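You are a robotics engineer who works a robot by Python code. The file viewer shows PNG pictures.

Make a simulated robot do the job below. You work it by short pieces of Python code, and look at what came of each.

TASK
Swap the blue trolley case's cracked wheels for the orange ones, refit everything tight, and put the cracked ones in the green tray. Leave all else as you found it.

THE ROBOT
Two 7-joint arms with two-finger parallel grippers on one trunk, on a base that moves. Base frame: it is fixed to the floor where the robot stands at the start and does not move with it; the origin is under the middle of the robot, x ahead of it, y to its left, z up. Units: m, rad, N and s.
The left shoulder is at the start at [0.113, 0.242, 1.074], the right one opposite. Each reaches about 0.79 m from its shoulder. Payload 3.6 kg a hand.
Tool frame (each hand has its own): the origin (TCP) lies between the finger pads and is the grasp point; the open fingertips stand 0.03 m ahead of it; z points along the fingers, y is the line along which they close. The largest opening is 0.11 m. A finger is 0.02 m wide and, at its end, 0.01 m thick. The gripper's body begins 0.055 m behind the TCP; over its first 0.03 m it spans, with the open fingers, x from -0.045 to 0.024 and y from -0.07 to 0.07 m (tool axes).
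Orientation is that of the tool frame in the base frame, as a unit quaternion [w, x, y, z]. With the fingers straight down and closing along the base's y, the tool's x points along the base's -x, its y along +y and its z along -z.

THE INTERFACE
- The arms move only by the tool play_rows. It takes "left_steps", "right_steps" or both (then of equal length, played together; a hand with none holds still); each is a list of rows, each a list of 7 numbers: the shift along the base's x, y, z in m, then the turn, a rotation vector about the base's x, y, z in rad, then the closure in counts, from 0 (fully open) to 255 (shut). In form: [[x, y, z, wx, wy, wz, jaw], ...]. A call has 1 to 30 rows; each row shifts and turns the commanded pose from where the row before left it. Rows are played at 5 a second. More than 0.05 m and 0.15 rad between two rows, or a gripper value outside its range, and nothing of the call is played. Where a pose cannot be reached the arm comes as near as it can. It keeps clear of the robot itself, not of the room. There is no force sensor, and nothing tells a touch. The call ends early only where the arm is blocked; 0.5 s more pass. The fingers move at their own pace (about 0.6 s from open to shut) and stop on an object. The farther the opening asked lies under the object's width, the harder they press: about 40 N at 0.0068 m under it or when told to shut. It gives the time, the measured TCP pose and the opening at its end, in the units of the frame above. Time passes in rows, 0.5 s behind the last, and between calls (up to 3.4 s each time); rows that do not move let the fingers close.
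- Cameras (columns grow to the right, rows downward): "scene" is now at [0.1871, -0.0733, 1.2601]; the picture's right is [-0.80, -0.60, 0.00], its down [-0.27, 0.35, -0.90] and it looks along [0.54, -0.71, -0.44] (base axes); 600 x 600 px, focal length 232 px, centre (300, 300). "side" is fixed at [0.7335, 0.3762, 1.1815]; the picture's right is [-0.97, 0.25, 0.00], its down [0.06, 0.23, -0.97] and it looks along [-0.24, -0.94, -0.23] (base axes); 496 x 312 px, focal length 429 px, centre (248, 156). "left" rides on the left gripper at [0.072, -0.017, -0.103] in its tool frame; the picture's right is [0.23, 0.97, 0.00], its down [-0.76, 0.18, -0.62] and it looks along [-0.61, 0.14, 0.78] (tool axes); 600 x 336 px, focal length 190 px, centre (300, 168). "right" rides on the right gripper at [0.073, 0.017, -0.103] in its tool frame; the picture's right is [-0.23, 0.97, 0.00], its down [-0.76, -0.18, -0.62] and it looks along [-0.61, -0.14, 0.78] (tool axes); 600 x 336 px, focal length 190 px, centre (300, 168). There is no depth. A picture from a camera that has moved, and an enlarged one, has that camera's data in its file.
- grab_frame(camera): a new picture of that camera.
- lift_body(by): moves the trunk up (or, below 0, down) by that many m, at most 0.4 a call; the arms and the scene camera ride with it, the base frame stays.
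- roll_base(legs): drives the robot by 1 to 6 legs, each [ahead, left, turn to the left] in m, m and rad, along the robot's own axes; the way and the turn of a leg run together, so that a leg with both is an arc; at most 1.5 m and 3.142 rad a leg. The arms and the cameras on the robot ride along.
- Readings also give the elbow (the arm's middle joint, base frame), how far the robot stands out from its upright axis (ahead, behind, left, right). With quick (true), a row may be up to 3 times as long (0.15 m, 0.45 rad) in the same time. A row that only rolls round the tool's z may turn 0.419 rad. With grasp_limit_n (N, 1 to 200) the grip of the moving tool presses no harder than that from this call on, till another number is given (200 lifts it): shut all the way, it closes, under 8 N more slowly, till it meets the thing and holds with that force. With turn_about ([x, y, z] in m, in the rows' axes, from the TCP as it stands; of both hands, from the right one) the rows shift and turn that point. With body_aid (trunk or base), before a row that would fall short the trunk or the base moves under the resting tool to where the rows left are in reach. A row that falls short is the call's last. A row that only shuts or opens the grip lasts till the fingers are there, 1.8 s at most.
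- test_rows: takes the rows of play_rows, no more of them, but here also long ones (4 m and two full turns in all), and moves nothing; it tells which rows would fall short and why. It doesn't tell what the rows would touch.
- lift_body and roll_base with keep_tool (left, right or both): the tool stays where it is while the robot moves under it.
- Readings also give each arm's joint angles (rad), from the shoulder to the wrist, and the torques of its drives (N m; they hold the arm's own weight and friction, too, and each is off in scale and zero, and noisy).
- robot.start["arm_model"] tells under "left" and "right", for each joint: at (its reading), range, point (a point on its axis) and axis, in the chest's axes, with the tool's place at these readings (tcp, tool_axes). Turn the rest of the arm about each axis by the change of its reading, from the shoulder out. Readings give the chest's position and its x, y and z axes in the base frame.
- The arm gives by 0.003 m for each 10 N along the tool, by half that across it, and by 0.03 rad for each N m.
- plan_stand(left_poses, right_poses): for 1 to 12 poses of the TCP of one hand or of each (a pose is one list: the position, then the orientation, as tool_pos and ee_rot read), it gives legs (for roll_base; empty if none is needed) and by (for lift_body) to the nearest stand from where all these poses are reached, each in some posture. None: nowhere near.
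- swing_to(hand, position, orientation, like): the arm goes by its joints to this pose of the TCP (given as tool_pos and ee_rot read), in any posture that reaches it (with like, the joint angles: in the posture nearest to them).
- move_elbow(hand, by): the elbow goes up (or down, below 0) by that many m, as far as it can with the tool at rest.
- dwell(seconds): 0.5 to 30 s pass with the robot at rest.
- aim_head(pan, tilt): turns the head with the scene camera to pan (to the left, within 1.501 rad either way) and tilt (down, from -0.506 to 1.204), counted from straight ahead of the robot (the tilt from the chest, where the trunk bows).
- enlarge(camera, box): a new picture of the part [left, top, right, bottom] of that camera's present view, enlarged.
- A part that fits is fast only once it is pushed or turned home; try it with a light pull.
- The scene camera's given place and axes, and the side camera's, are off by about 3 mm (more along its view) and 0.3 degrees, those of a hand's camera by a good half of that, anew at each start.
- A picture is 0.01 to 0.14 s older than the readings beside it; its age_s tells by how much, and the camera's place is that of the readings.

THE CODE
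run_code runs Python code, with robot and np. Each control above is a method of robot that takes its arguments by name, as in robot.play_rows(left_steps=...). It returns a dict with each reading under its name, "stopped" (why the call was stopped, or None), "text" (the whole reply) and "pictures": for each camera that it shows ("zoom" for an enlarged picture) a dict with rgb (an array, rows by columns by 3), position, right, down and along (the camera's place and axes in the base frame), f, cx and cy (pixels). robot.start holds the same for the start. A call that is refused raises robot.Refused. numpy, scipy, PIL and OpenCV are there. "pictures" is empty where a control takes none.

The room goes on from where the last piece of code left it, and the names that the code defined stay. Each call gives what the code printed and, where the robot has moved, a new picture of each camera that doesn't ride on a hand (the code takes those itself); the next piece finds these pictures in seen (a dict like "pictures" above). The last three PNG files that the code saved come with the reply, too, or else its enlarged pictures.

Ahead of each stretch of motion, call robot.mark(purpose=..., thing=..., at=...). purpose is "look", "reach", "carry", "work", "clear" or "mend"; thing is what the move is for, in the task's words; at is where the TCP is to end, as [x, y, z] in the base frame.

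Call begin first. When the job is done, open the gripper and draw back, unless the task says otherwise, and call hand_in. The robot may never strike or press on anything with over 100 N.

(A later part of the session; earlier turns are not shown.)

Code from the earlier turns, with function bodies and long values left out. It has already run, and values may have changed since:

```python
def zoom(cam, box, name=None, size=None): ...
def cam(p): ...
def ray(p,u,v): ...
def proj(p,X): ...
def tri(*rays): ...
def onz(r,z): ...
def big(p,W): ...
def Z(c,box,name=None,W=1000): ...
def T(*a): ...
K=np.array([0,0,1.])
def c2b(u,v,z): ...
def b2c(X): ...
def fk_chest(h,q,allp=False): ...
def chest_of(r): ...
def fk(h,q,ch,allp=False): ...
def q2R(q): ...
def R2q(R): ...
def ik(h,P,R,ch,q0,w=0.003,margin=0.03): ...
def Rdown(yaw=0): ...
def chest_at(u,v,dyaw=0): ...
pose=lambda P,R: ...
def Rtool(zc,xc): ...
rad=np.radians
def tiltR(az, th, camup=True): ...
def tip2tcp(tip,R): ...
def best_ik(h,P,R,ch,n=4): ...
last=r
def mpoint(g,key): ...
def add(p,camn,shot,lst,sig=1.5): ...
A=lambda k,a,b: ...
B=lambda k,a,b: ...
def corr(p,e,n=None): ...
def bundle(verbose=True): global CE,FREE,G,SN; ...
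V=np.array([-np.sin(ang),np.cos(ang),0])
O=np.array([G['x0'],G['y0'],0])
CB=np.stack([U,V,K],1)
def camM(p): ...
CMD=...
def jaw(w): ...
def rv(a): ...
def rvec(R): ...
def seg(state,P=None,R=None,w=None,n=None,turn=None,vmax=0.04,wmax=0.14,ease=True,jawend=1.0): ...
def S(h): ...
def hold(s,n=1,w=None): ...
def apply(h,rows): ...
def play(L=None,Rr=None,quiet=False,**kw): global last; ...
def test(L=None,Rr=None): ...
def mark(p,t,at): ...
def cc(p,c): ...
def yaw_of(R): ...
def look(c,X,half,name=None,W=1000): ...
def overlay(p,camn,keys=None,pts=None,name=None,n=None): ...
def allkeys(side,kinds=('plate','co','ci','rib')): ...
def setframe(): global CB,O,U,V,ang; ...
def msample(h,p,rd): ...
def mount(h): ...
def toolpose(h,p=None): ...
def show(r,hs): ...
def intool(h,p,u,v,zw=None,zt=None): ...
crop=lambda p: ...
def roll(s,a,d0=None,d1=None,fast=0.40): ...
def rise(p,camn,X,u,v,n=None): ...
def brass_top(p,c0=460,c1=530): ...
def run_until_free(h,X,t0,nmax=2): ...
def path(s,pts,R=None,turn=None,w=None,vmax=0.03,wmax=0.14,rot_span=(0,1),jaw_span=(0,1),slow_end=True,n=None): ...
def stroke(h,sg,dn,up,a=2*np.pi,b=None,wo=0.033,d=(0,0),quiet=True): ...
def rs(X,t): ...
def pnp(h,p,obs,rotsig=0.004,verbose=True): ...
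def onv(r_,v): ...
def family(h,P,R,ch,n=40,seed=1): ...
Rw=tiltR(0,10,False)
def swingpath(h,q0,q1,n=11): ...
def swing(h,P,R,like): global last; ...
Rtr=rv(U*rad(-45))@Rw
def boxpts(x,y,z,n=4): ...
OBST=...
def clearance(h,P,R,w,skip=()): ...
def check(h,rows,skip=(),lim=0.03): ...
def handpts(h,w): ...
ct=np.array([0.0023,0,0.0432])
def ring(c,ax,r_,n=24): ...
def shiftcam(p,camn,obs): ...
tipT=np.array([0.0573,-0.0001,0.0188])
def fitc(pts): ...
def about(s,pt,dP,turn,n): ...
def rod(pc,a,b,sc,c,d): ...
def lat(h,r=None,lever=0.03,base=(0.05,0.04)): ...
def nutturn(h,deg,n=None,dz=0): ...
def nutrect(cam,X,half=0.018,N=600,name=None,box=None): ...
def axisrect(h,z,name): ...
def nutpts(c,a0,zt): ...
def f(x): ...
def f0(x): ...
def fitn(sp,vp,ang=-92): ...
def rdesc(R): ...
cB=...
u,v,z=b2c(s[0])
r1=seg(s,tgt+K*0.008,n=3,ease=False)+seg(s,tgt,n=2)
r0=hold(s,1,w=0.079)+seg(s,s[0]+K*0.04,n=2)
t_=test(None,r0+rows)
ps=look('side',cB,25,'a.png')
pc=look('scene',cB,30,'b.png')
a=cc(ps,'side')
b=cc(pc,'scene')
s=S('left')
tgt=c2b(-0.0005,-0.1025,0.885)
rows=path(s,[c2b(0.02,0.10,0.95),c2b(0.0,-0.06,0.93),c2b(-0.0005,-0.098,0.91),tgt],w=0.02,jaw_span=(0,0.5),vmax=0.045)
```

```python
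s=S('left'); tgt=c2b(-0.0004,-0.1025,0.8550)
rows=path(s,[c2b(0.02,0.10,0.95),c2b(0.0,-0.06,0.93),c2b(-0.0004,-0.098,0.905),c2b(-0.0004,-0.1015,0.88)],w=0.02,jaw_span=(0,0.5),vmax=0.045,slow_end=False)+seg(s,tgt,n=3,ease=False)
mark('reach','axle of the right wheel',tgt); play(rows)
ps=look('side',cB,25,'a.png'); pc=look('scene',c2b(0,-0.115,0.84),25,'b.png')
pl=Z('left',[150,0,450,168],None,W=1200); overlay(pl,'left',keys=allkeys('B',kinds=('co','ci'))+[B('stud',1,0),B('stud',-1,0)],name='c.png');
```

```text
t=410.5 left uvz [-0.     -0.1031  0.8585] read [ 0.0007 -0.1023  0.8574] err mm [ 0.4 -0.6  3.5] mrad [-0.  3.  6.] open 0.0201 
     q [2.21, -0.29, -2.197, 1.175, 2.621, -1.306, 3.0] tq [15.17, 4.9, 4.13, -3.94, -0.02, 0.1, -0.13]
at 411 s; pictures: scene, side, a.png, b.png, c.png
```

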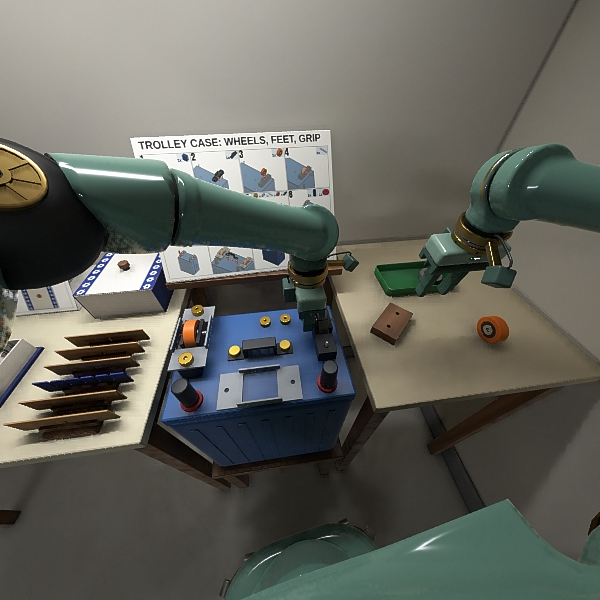

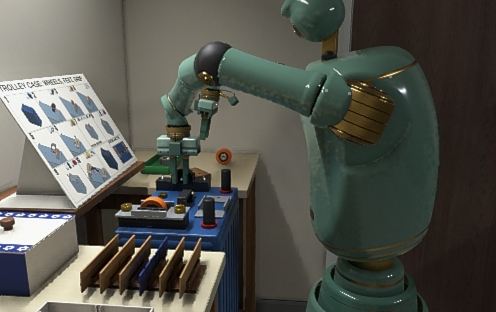

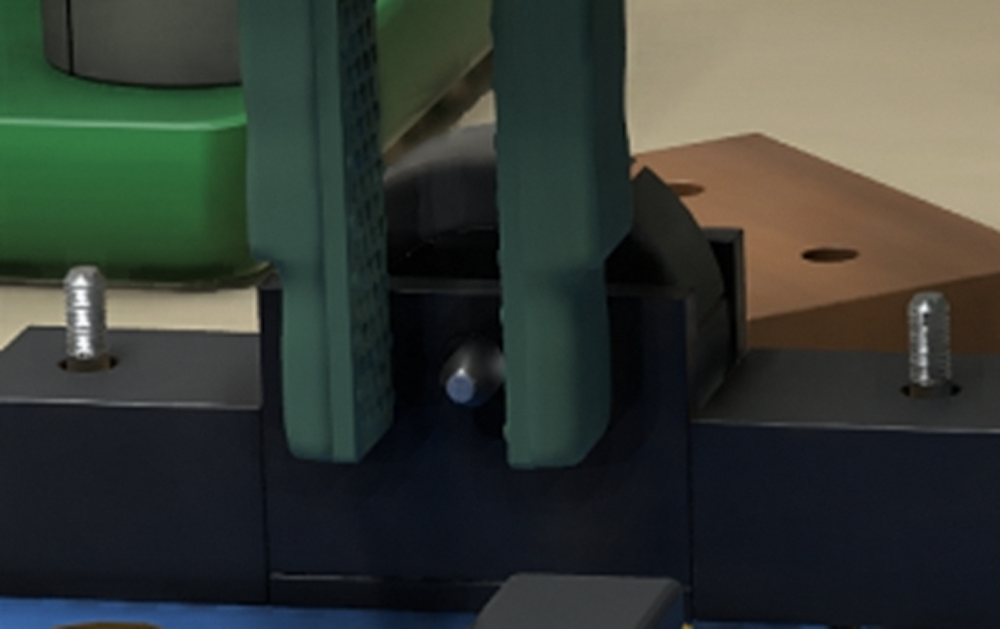

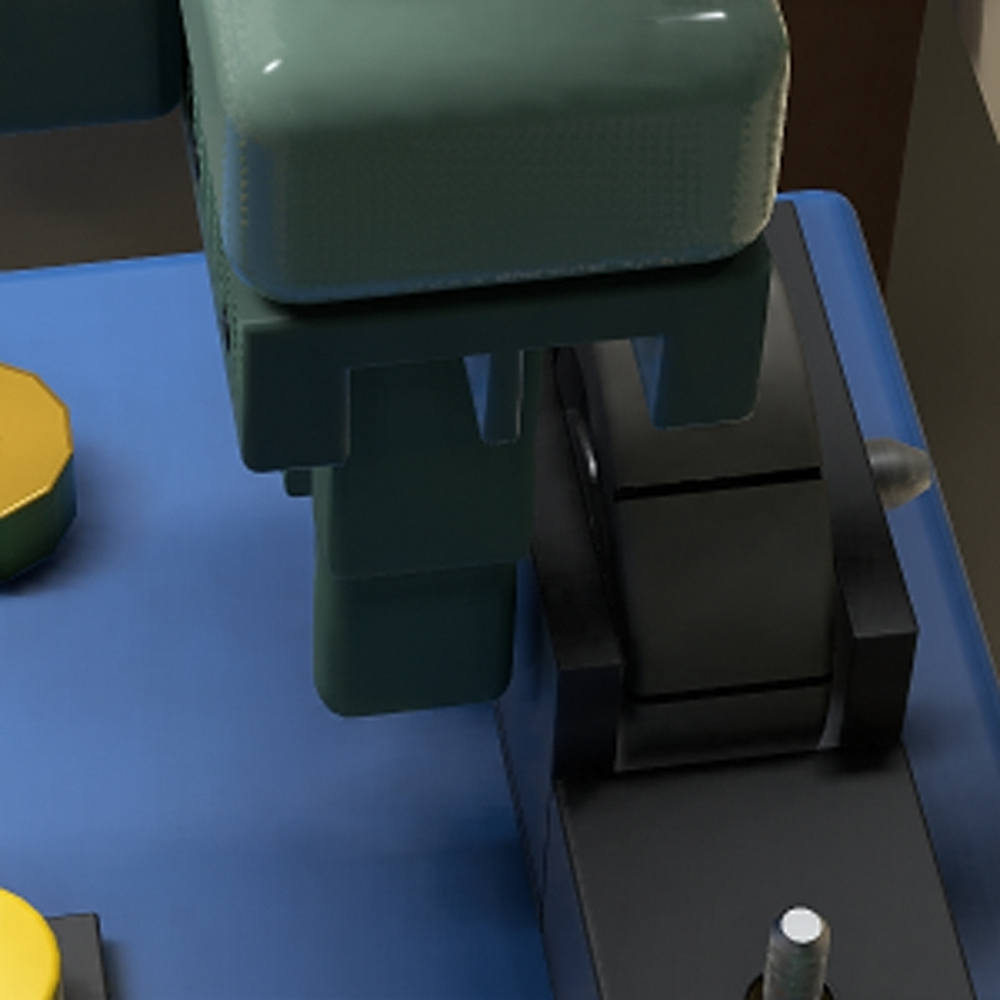

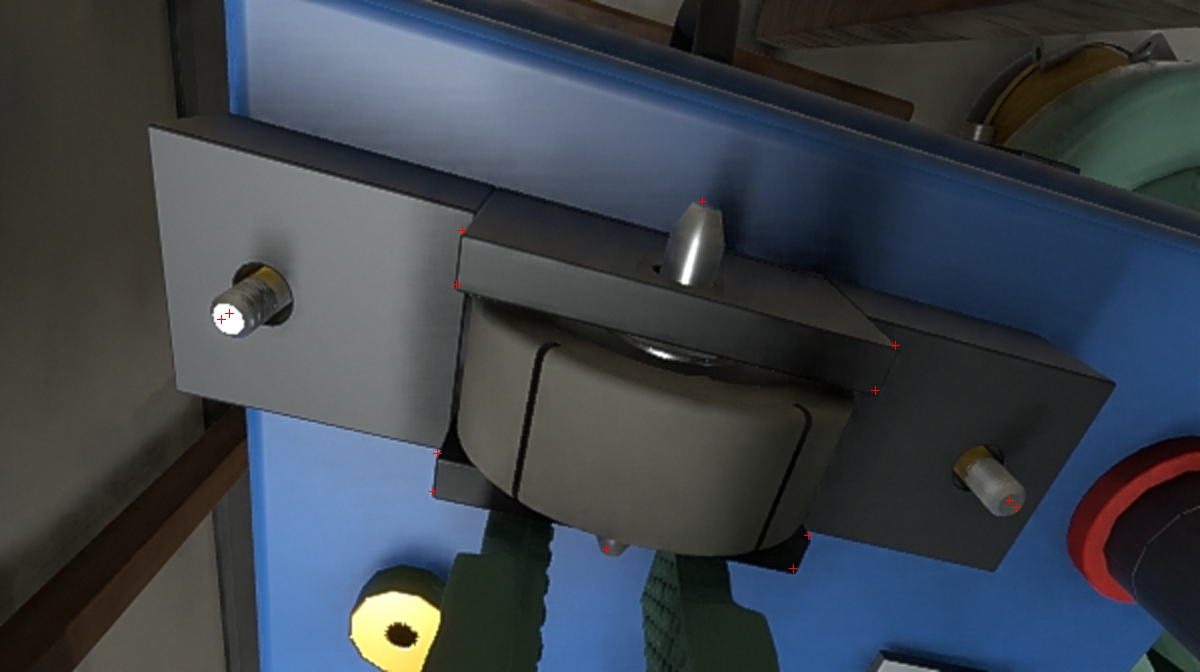

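```python
obs=[(c2b(0.0618,-0.1351,0.8445),227,319),(c2b(-0.062,-0.1351,0.8445),1010,500),(c2b(0.0306,-0.1164,0.8482),433,497),(c2b(-0.031,-0.1164,0.8482),794,574),(c2b(0.0306,-0.1229,0.8482),438,458),(c2b(0.0306,-0.1537,0.8482),463,235),(c2b(-0.031,-0.1537,0.8482),895,349),(c2b(-0.031,-0.1472,0.8482),876,395),(c2b(0.0306,-0.1472,0.8482),458,290)]
P2,R2,n_=pnp('left',pl,obs)
```

```text
pnp tool [ 0.0001 -0.1038  0.8581] vs cmd mm [ 0.5 -1.3  3.1] mrad [-2.  7.  4.] rms px 1.9
at 411 s; pictures: none, as the robot has not moved
```

```python
s=S('left'); tgt=s[0]+CB@np.array([-0.0005,-0.0018,-0.0013]); mark('reach','axle of the right wheel',tgt)
play(seg(s,tgt,n=1)+hold(s,1)+hold(s,1,w=0.0)); print(lat('left'))
axle_grasp=CMD['left'][0].copy()
pg=Z('left',[150,0,450,168],'b.png',W=1200)
assert 0.0055<last['left_opening']<0.009
s=S('left'); mark('work','axle of the right wheel',s[0]+V*0.058)
play(seg(s,s[0]+V*0.006,n=2)); print(lat('left'))
pl=Z('left',[150,0,450,168],'a.png',W=1200); look('side',cB,25,'c.png');
```

```text
t=411.5 left uvz [-0.0005 -0.1053  0.8576] read [ 0.     -0.104   0.8568] err mm [ 0.4 -1.   3.9] mrad [-2.  2.  5.] open 0.0066 
     q [2.204, -0.293, -2.199, 1.168, 2.62, -1.306, 3.0] tq [14.58, 4.77, 3.99, -4.13, 0.07, 0.04, -0.15]
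[0.1 0. ]
t=412.3 left uvz [-0.0012 -0.1     0.8574] read [-0.0005 -0.1002  0.8575] err mm [-0.3 -1.7  3.7] mrad [-2.  3.  6.] open 0.0066 
     q [2.211, -0.278, -2.199, 1.192, 2.611, -1.293, 3.002] tq [14.84, 4.61, 3.32, -3.49, -0.02, -0.2, -0.15]
[ 0.3 -1.2]
at 412 s; pictures: scene, side, b.png, a.png, c.png
```

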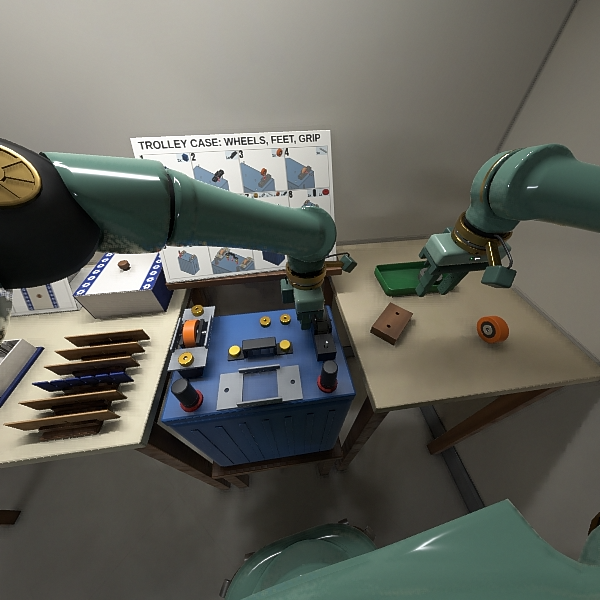

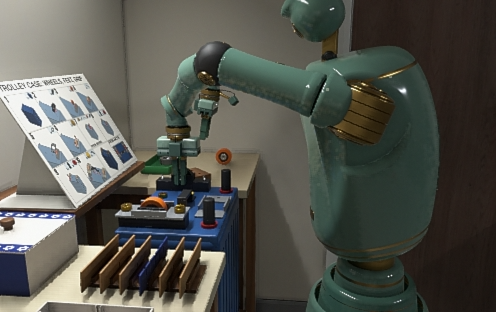

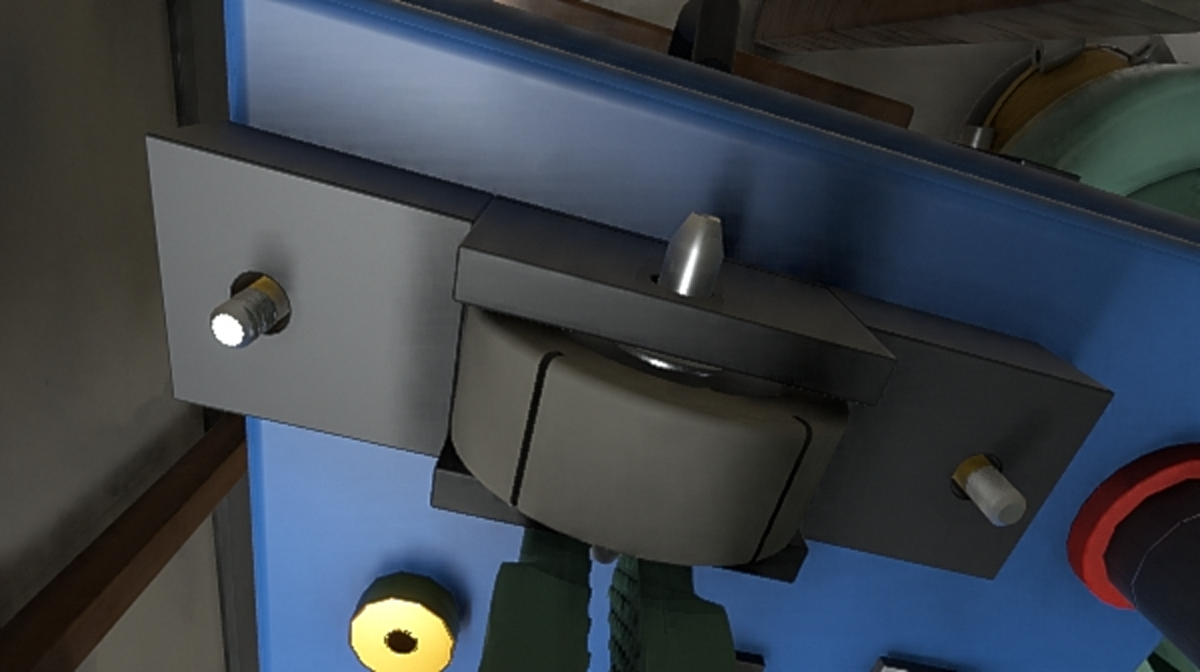

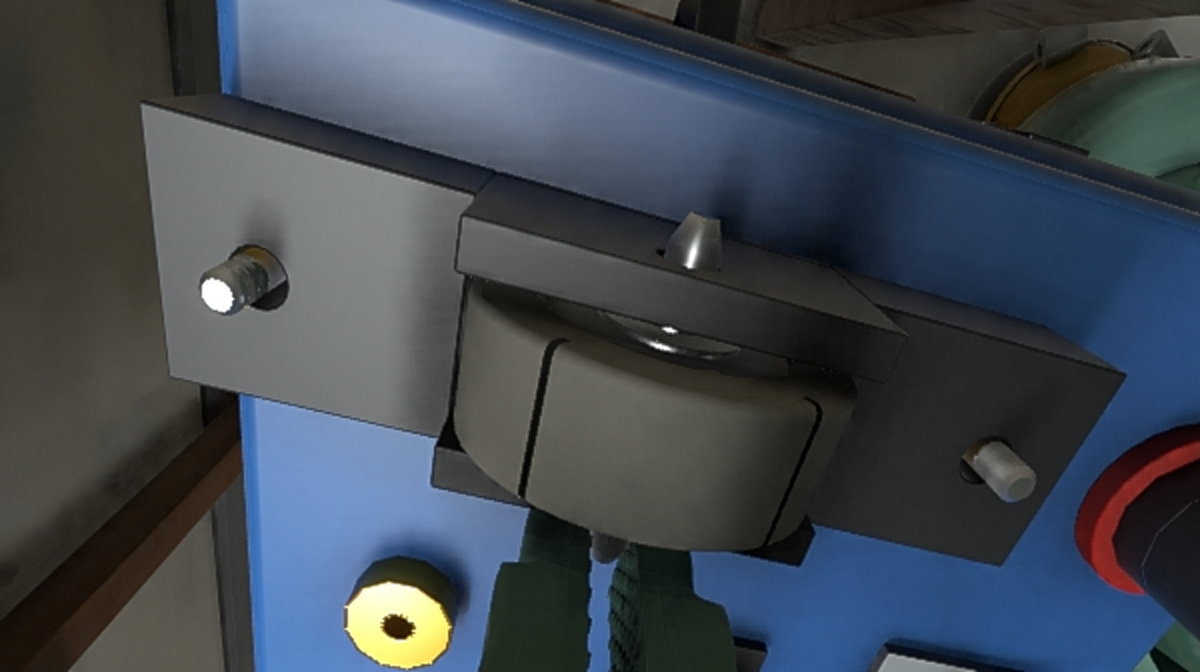

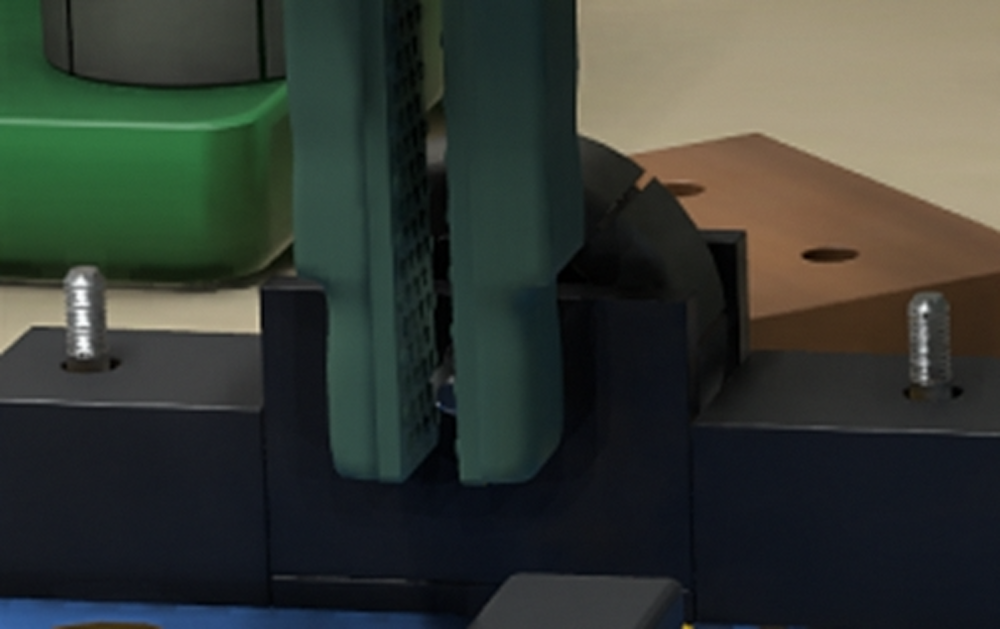

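```python
s=S('left'); rows=seg(s,s[0]+V*0.052-K*0.0004,n=7)
play(rows); print(lat('left')); Z('left',[150,0,450,168],'a.png',W=1200); look('scene',c2b(0,-0.115,0.84),30,'b.png');
```

```text
t=414.1 left uvz [-0.0016 -0.0453  0.8564] read [-0.0011 -0.0488  0.8551] err mm [-0.7  1.   3.1] mrad [0. 2. 6.] open 0.0066 
     q [2.25, -0.129, -2.222, 1.372, 2.538, -1.223, 2.981] tq [15.4, 3.56, 4.76, -4.56, 0.15, -0.08, -0.14]
[ 0.9 -0.5]
at 414 s; pictures: scene, side, a.png, b.png
```

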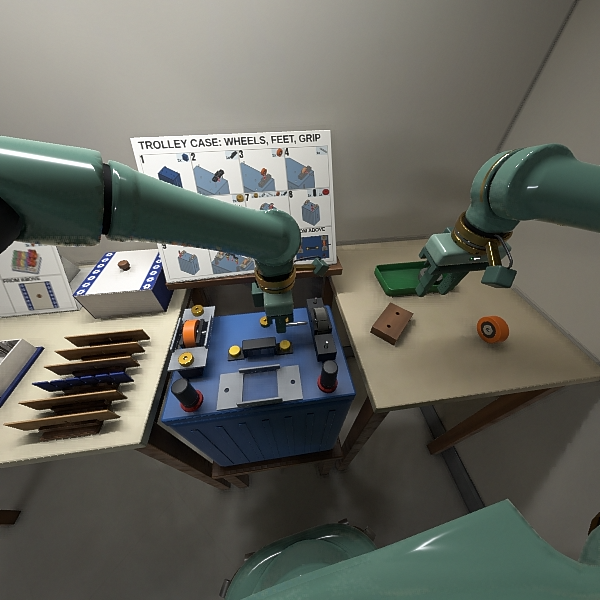

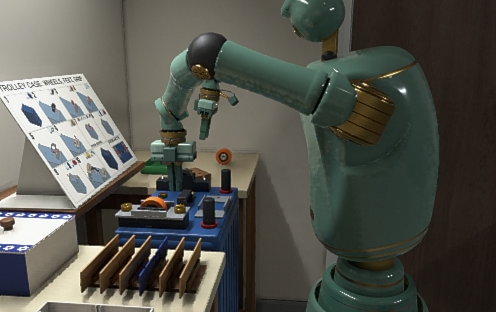

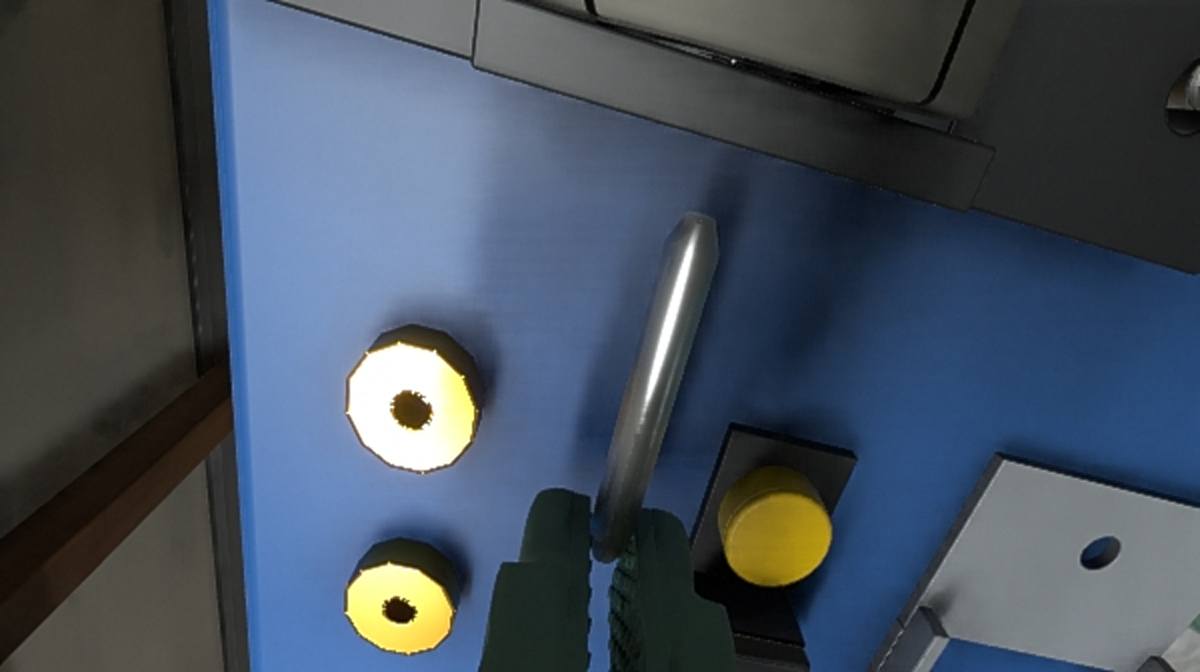

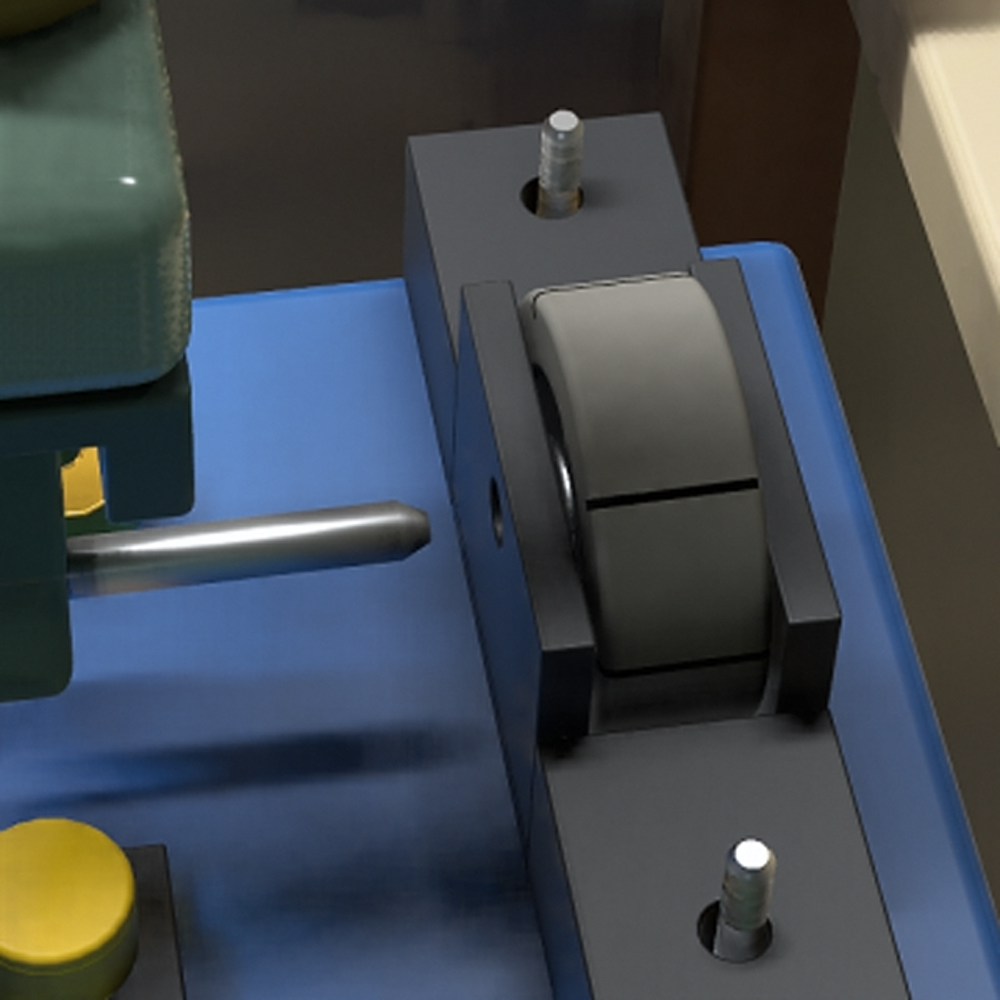

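```python
sl=S('left'); L=path(sl,[c2b(0.0,-0.03,0.872),c2b(0.0,0.078,0.895)],vmax=0.035)
sr=S('right'); tgt=c2b(-0.0057+0.0008,-0.1342,0.897)
Rr=hold(sr,2)+path(sr,[c2b(-0.012,-0.18,0.935),c2b(-0.007,-0.137,0.918),tgt],vmax=0.04)
print(check('left',L,skip=('case',)),check('right',Rr,skip=('case',)),len(L),len(Rr)); t_=test(L,Rr); print(t_)
if t_.startswith('every'):
    mark('reach','cracked right wheel',tgt); play(L,Rr)
    ps=look('side',cB,25,'a.png'); pc=look('scene',c2b(0,-0.135,0.85),30,'b.png'); pr=Z('right',[200,60,400,172],'c.png',W=1200)
```

```text
{'handle': (0.014, 0), 'hA': (0.022, 5)} {'wB': (0.005, 9), 'hB': (0.019, 9)} 6 10
every row is in reach
t=416.5 left uvz [-0.0002  0.0776  0.8964] read [-0.0002  0.0771  0.8967] err mm [-0.2 -0.4  1.4] mrad [-1.  3.  4.] open 0.0066 
     q [2.374, 0.222, -2.257, 1.628, 2.489, -1.253, 2.875] tq [15.21, 1.99, 5.12, -4.02, 0.17, -0.08, -0.15]
t=416.5 right uvz [-0.0073 -0.1367  0.8958] read [-0.0071 -0.1357  0.8955] err mm [-2.4 -2.5 -1.2] mrad [ 1.  2. -2.] open 0.0361 
     q [2.087, 0.635, -1.826, 2.002, 2.03, -1.644, 1.972] tq [14.59, -0.3, 7.58, -0.43, -0.08, 0.17, 0.13]
at 417 s; pictures: scene, side, a.png, b.png, c.png
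```

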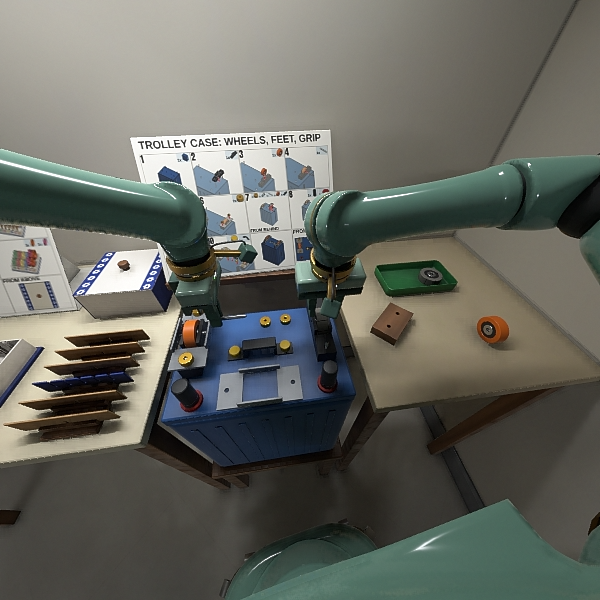

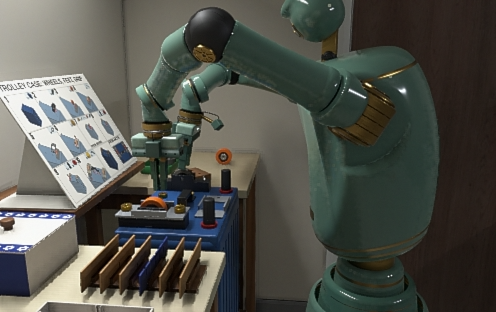

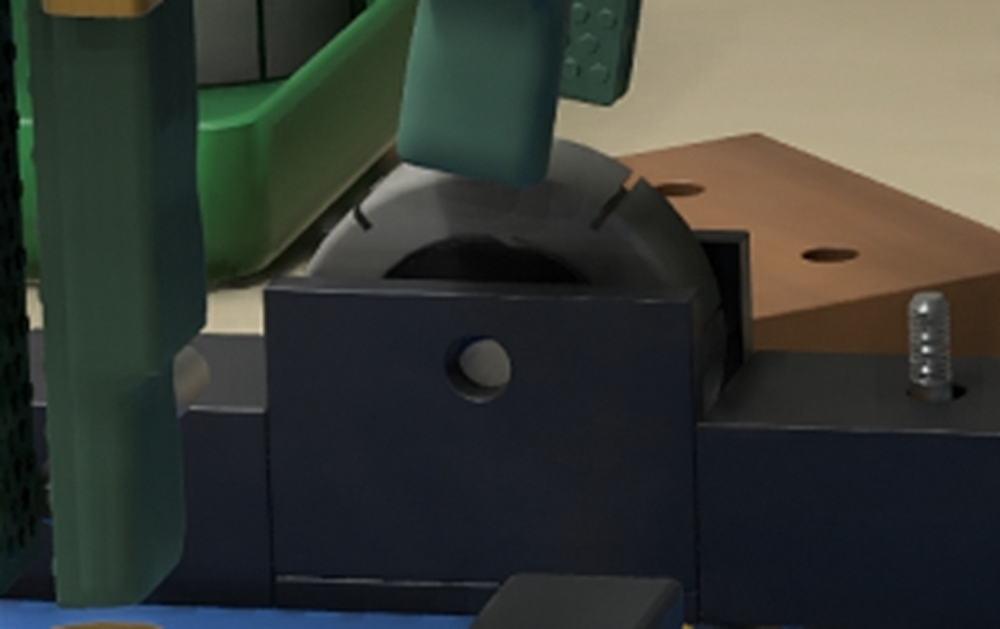

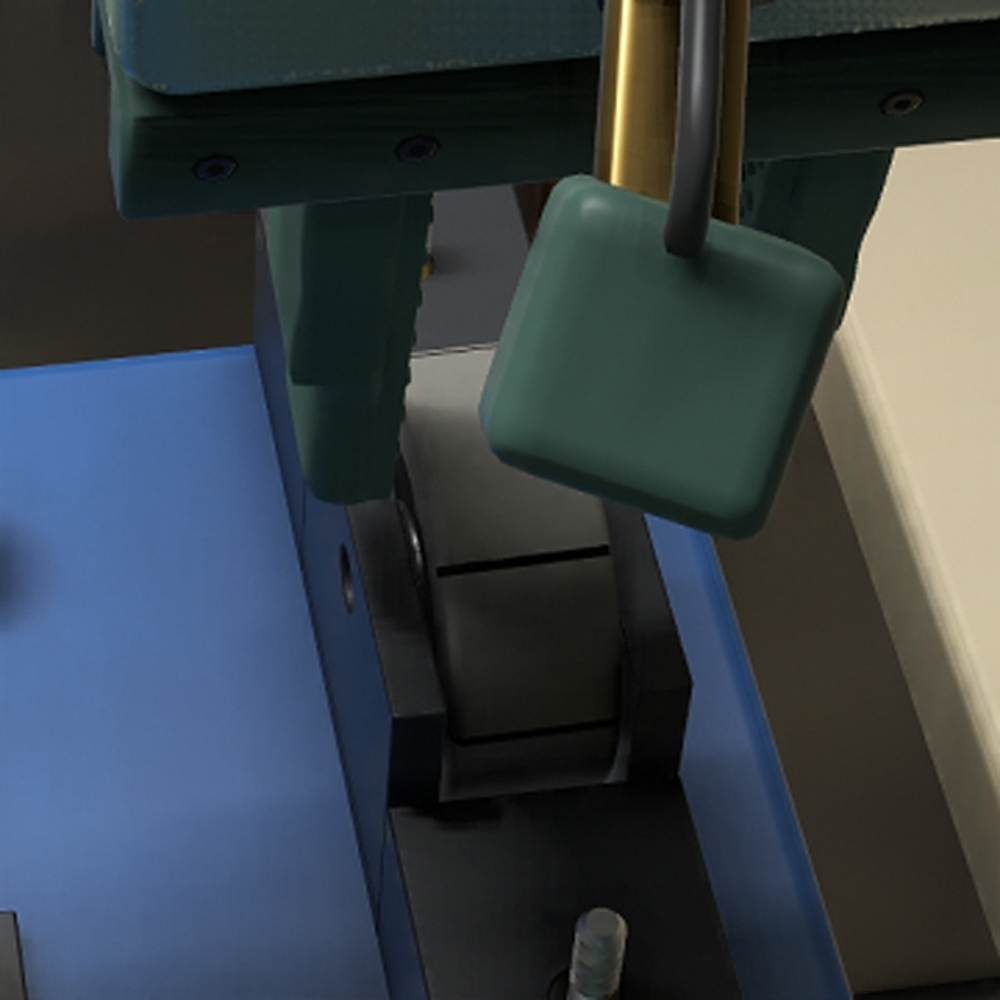

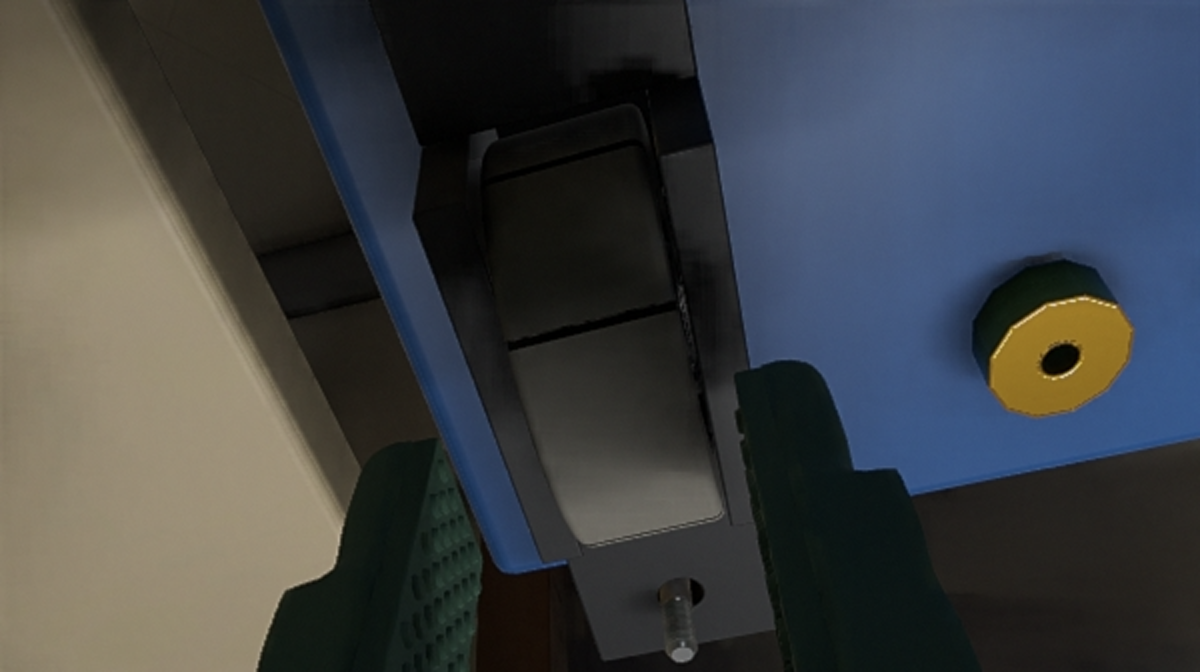

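```python
for px in [(508,347),(676,306)]: print(intool('right',pr,*px,zw=0.861))
for px in [(414,216),(713,144),(662,156),(542,562),(731,525)]: print(px,intool('right',pr,*px,zw=0.8482))
print('stud',intool('right',pr,683,655,zw=0.8445))
print(ct,Rtr, rdesc(Rtr))
```

```text
(array([ 0.0181, -0.0077,  0.0321]), array([-0.0197, -0.1443,  0.861 ]))
(array([0.0186, 0.0135, 0.0321]), array([-0.0201, -0.1231,  0.861 ]))
(414, 216) (array([ 0.033 , -0.0162,  0.0425]), array([-0.0326, -0.1527,  0.8482]))
(713, 144) (array([0.0329, 0.0212, 0.0426]), array([-0.0323, -0.1153,  0.8482]))
(662, 156) (array([0.0329, 0.0151, 0.0426]), array([-0.0324, -0.1215,  0.8482]))
(542, 562) (array([-0.0271, -0.0163,  0.053 ]), array([ 0.0285, -0.153 ,  0.8482]))
(731, 525) (array([-0.0272,  0.0147,  0.053 ]), array([ 0.0286, -0.1219,  0.8482]))
stud (array([-0.0589,  0.0016,  0.0623]), array([ 0.0614, -0.1351,  0.8445]))
[0.0023 0.     0.0432] [[-0.9654  0.2477 -0.0813]
 [ 0.2299  0.6623 -0.7131]
 [-0.1228 -0.7071 -0.6964]] (array([ 0.17, -0.7 , -0.7 ]), array([-0.98, -0.12, -0.12]))
at 417 s; pictures: none, as the robot has not moved
```

```python
s=S('right'); tgt=s[0]+CB@np.array([0.0,0.0022,-0.0155]); mark('reach','cracked right wheel',tgt)
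play(None,seg(s,tgt,n=2)+hold(s,1)+hold(s,1,w=0.012)); print(lat('right',base=(0.0,0.17)))
wheel_grasp=(CMD['right'][0].copy(),toolpose('right'))
look('side',cB,25,'b.png'); Z('right',[200,60,400,172],'c.png',W=1200)
assert 0.020<last['right_opening']<0.023
s=S('right'); mark('carry','cracked right wheel',s[0]+K*0.05)
play(None,seg(s,s[0]+K*0.05,n=5)); ps=look('side',cB+K*0.025,35,'a.png');
```

```text
t=417.8 right uvz [-0.007  -0.1336  0.8791] read [-0.0069 -0.1319  0.8801] err mm [-2.1 -1.6 -2.4] mrad [ 0.  3. -1.] open 0.0217 
     q [2.053, 0.625, -1.836, 2.0, 1.981, -1.62, 1.979] tq [14.89, -1.17, 7.36, -0.6, -0.03, 0.11, 0.13]
[-0.1  0.3]
t=419.3 right uvz [-0.0052 -0.1345  0.9309] read [-0.0068 -0.1331  0.9317] err mm [-0.3 -2.5 -0.6] mrad [ 2.  0. -1.] open 0.0215 
     q [2.166, 0.628, -1.806, 1.983, 2.138, -1.688, 1.962] tq [15.29, -1.42, 7.28, -1.36, 0.05, 0.01, 0.18]
at 419 s; pictures: scene, side, b.png, c.png, a.png
```

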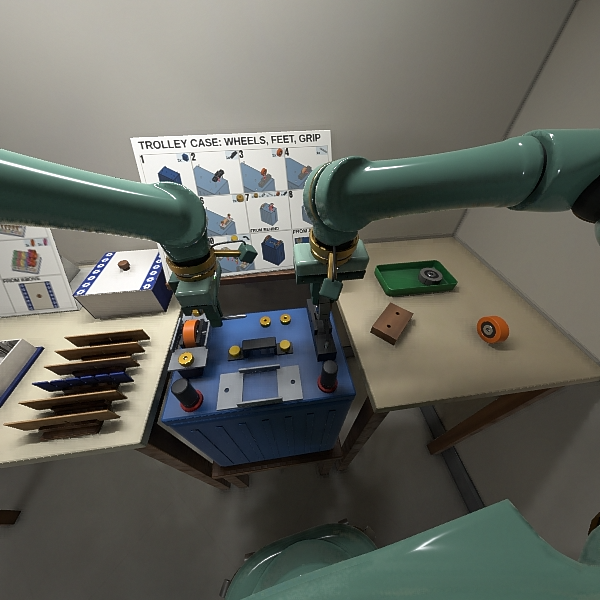

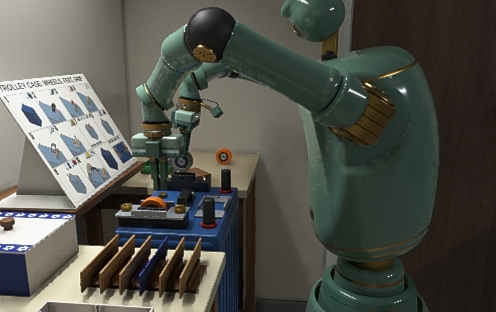

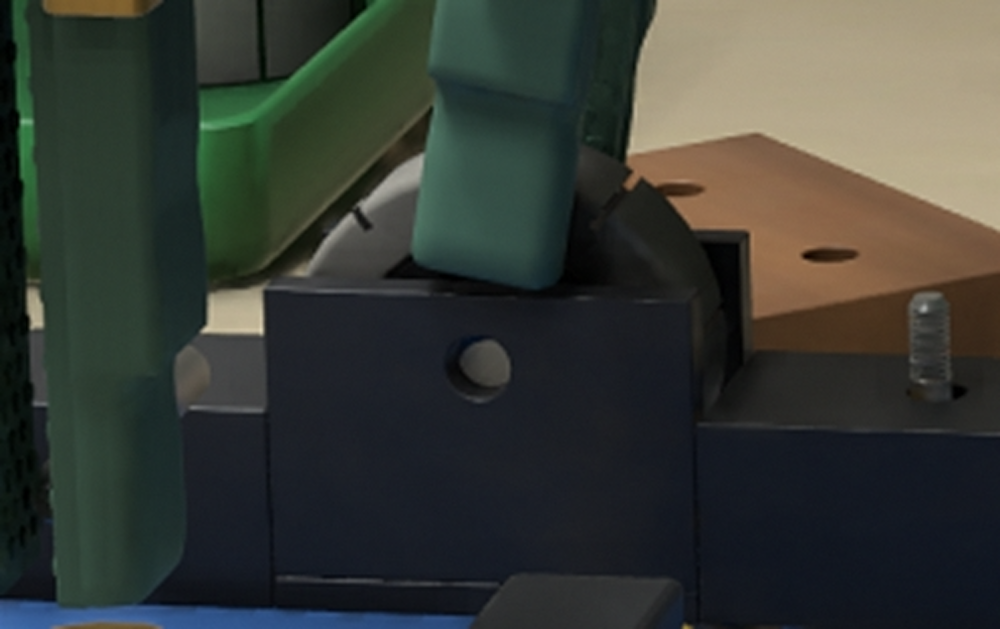

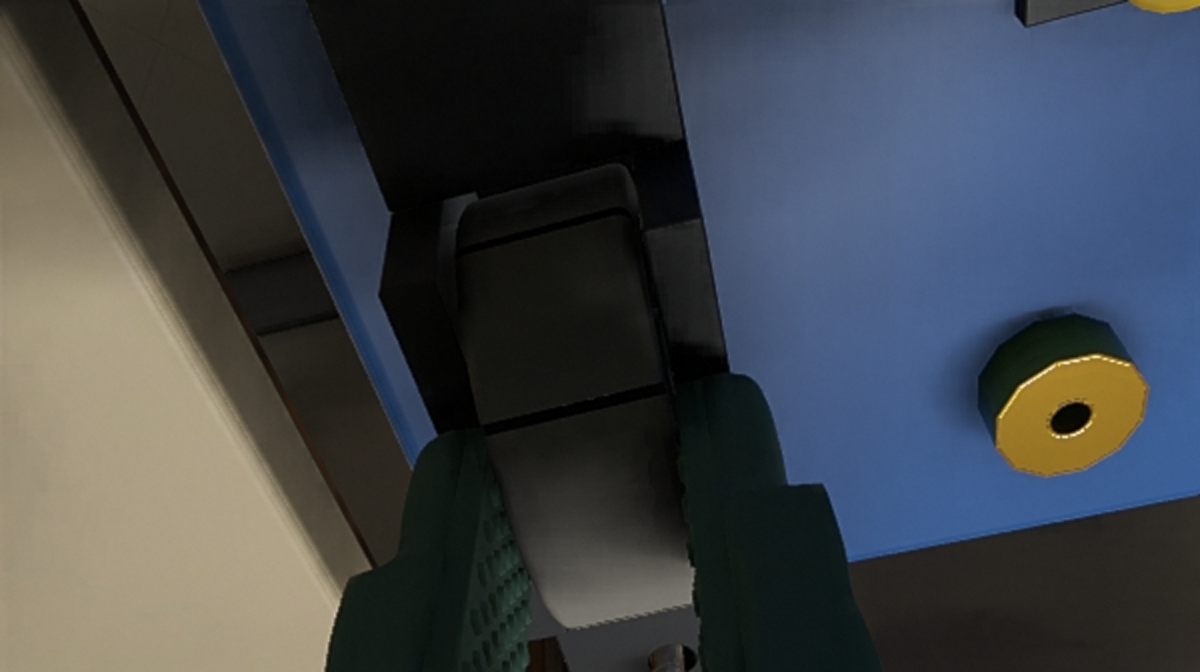

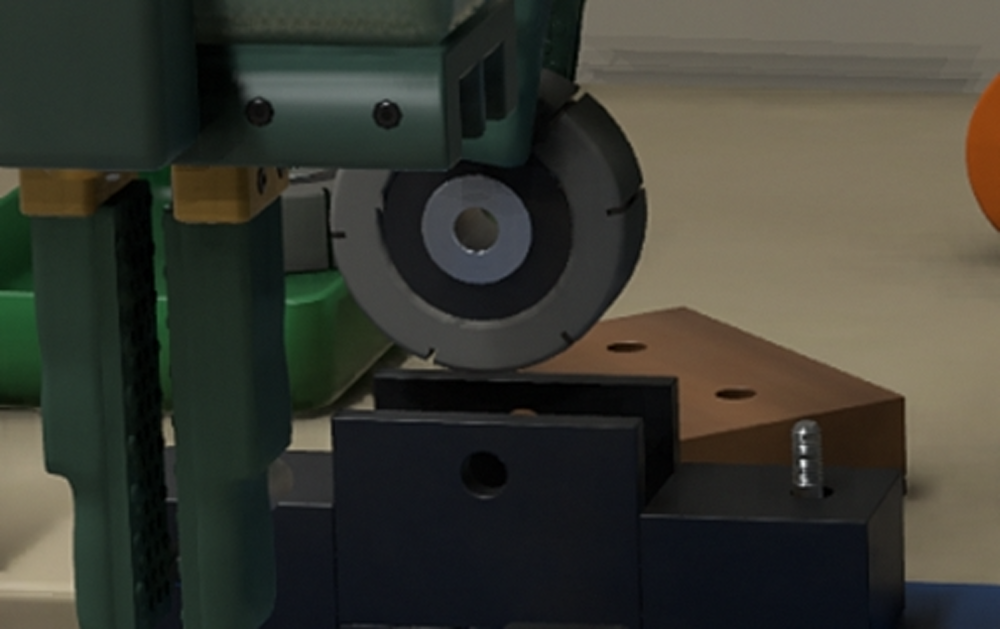

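```python
X=onv(ray(cc(ps,'side'),476,229),-0.1340+0.011) if 'onv' in globals() else None
Pa,Ra=toolpose('right'); print(b2c(X), Ra.T@(X-V*0.011-Pa))
def rect(cam,X,half,name,N=900):
    return nutrect(cam,X,half=half,N=N,name=name)
rect('scene',c2b(0.15,-0.44,0.8075),0.11,'a.png')
wT=c2b(0.153,-0.4066,0.8125); Pt=wT-Rtr@ct; print(b2c(Pt))
s=S('right'); pu,pv,pz=b2c(Pt)
rows=path(s,[c2b(0.0,-0.17,0.945),c2b(0.06,-0.30,0.945),c2b(pu-0.01,pv,0.905),Pt+K*0.02],R=Rtr,rot_span=(0.25,0.9),vmax=0.04)+seg(s,Pt,n=2)
rel=hold(s,1,w=0.036)+seg(s,s[0]+V*0.022+K*0.002,n=3,ease=False)
print(len(rows),check('right',rows+rel,skip=('case',),lim=0.05)); print(test(None,rows+rel))
print(handpts('right',0.03).min(0),handpts('right',0.03).max(0))
```

```text
[-0.8224  0.3014  0.8856] [ 0.8134  0.4237 -0.0961]
[ 0.1478 -0.3762  0.8429]
13 {'wB': (0.036, 0), 'sheet': (0.002, 16), 'tray': (0.0, 13), 'shelf': (0.012, 16), 'rtable': (0.022, 14)}
every row is in reach
[-0.07  -0.072 -0.23 ] [0.11  0.072 0.029]
at 419 s; pictures: scene, side, a.png
```

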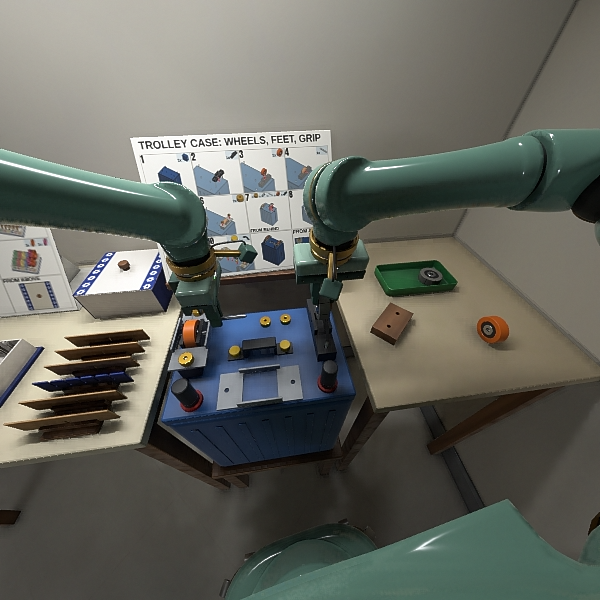

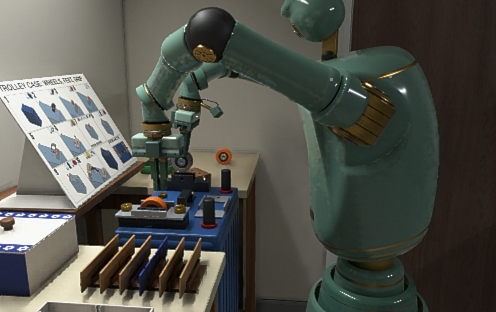

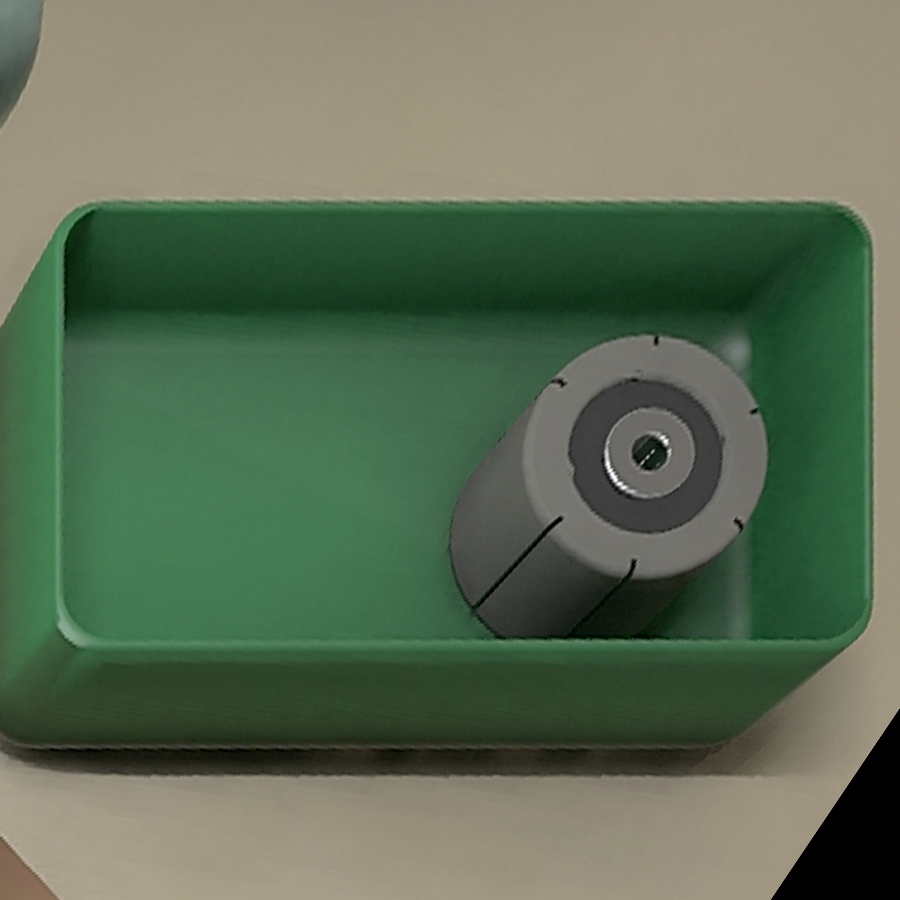

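```python
def onplane_v(r,v):
    o,d=r; t=(v-(o-O)@V)/(d@V); return o+d*t
X=onplane_v(ray(cc(ps,'side'),476,229),-0.1340+0.0115); Pa,Ra=toolpose('right'); print(b2c(X), Ra.T@(X-V*0.0115-Pa))
wT=c2b(0.146,-0.419,0.8125); Pt=wT-Rtr@ct; print(b2c(Pt))
s=S('right'); pu,pv,pz=b2c(Pt)
rows=path(s,[c2b(0.0,-0.17,0.945),c2b(0.06,-0.31,0.945),c2b(pu-0.01,pv,0.905),Pt+K*0.02],R=Rtr,rot_span=(0.25,0.9),vmax=0.04)+seg(s,Pt,n=2)
rel=hold(s,1,w=0.036)+seg(s,s[0]+V*0.022+K*0.002,n=3,ease=False)
print(len(rows),check('right',rows+rel,skip=('case',),lim=0.05)); print(test(None,rows+rel))
```

```text
[ 0.0005 -0.1225  0.8857] [0.0022 0.0004 0.0455]
[ 0.1408 -0.3886  0.8429]
13 {'wB': (0.036, 0), 'tray': (0.0, 13), 'sheet': (0.015, 16), 'shelf': (0.022, 16), 'rtable': (0.022, 14), 'block': (0.049, 14)}
every row is in reach
at 419 s; pictures: scene, side
```

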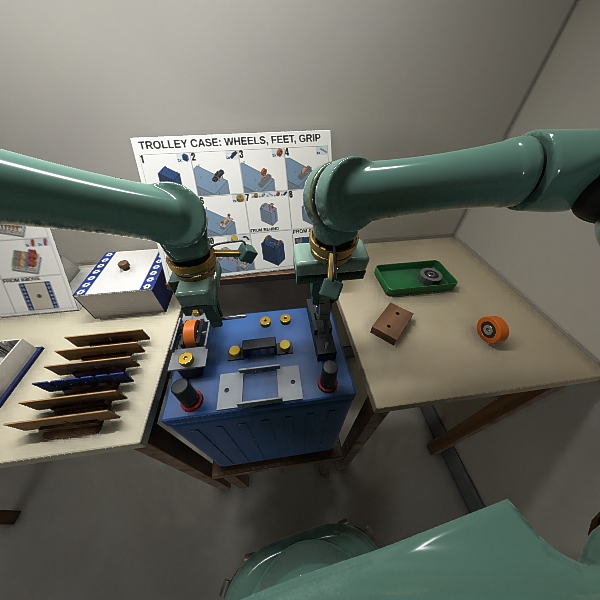

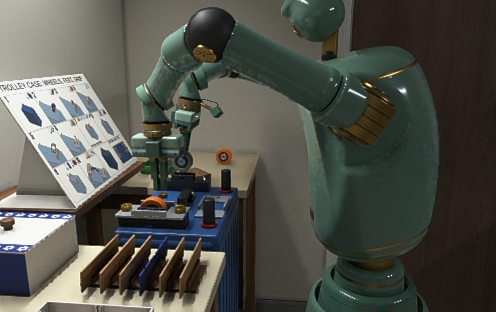

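```python
Pt=c2b(0.1415,-0.3880,0.8450)
s=S('right'); pu,pv,pz=b2c(Pt)
rows=path(s,[c2b(0.0,-0.17,0.945),c2b(0.06,-0.31,0.945),c2b(pu-0.01,pv,0.905),Pt+K*0.02],R=Rtr,rot_span=(0.25,0.9),vmax=0.04)+seg(s,Pt,n=3,ease=False)
mark('carry','cracked right wheel',Pt); play(None,rows)
look('scene',c2b(0.15,-0.42,0.81),50,'a.png'); Z('right',[150,40,450,208],'b.png',W=1200);
```

```text
t=422.6 right uvz [ 0.1395 -0.389   0.8454] read [ 0.1395 -0.3893  0.8464] err mm [-2.  -1.   0.4] mrad [ 7.  4. -4.] open 0.0215 
     q [1.944, 0.667, -2.056, 1.384, 1.751, -2.012, 1.491] tq [17.68, -0.64, 6.22, -0.98, -0.49, -0.43, 0.17]
at 423 s; pictures: scene, side, a.png, b.png
```

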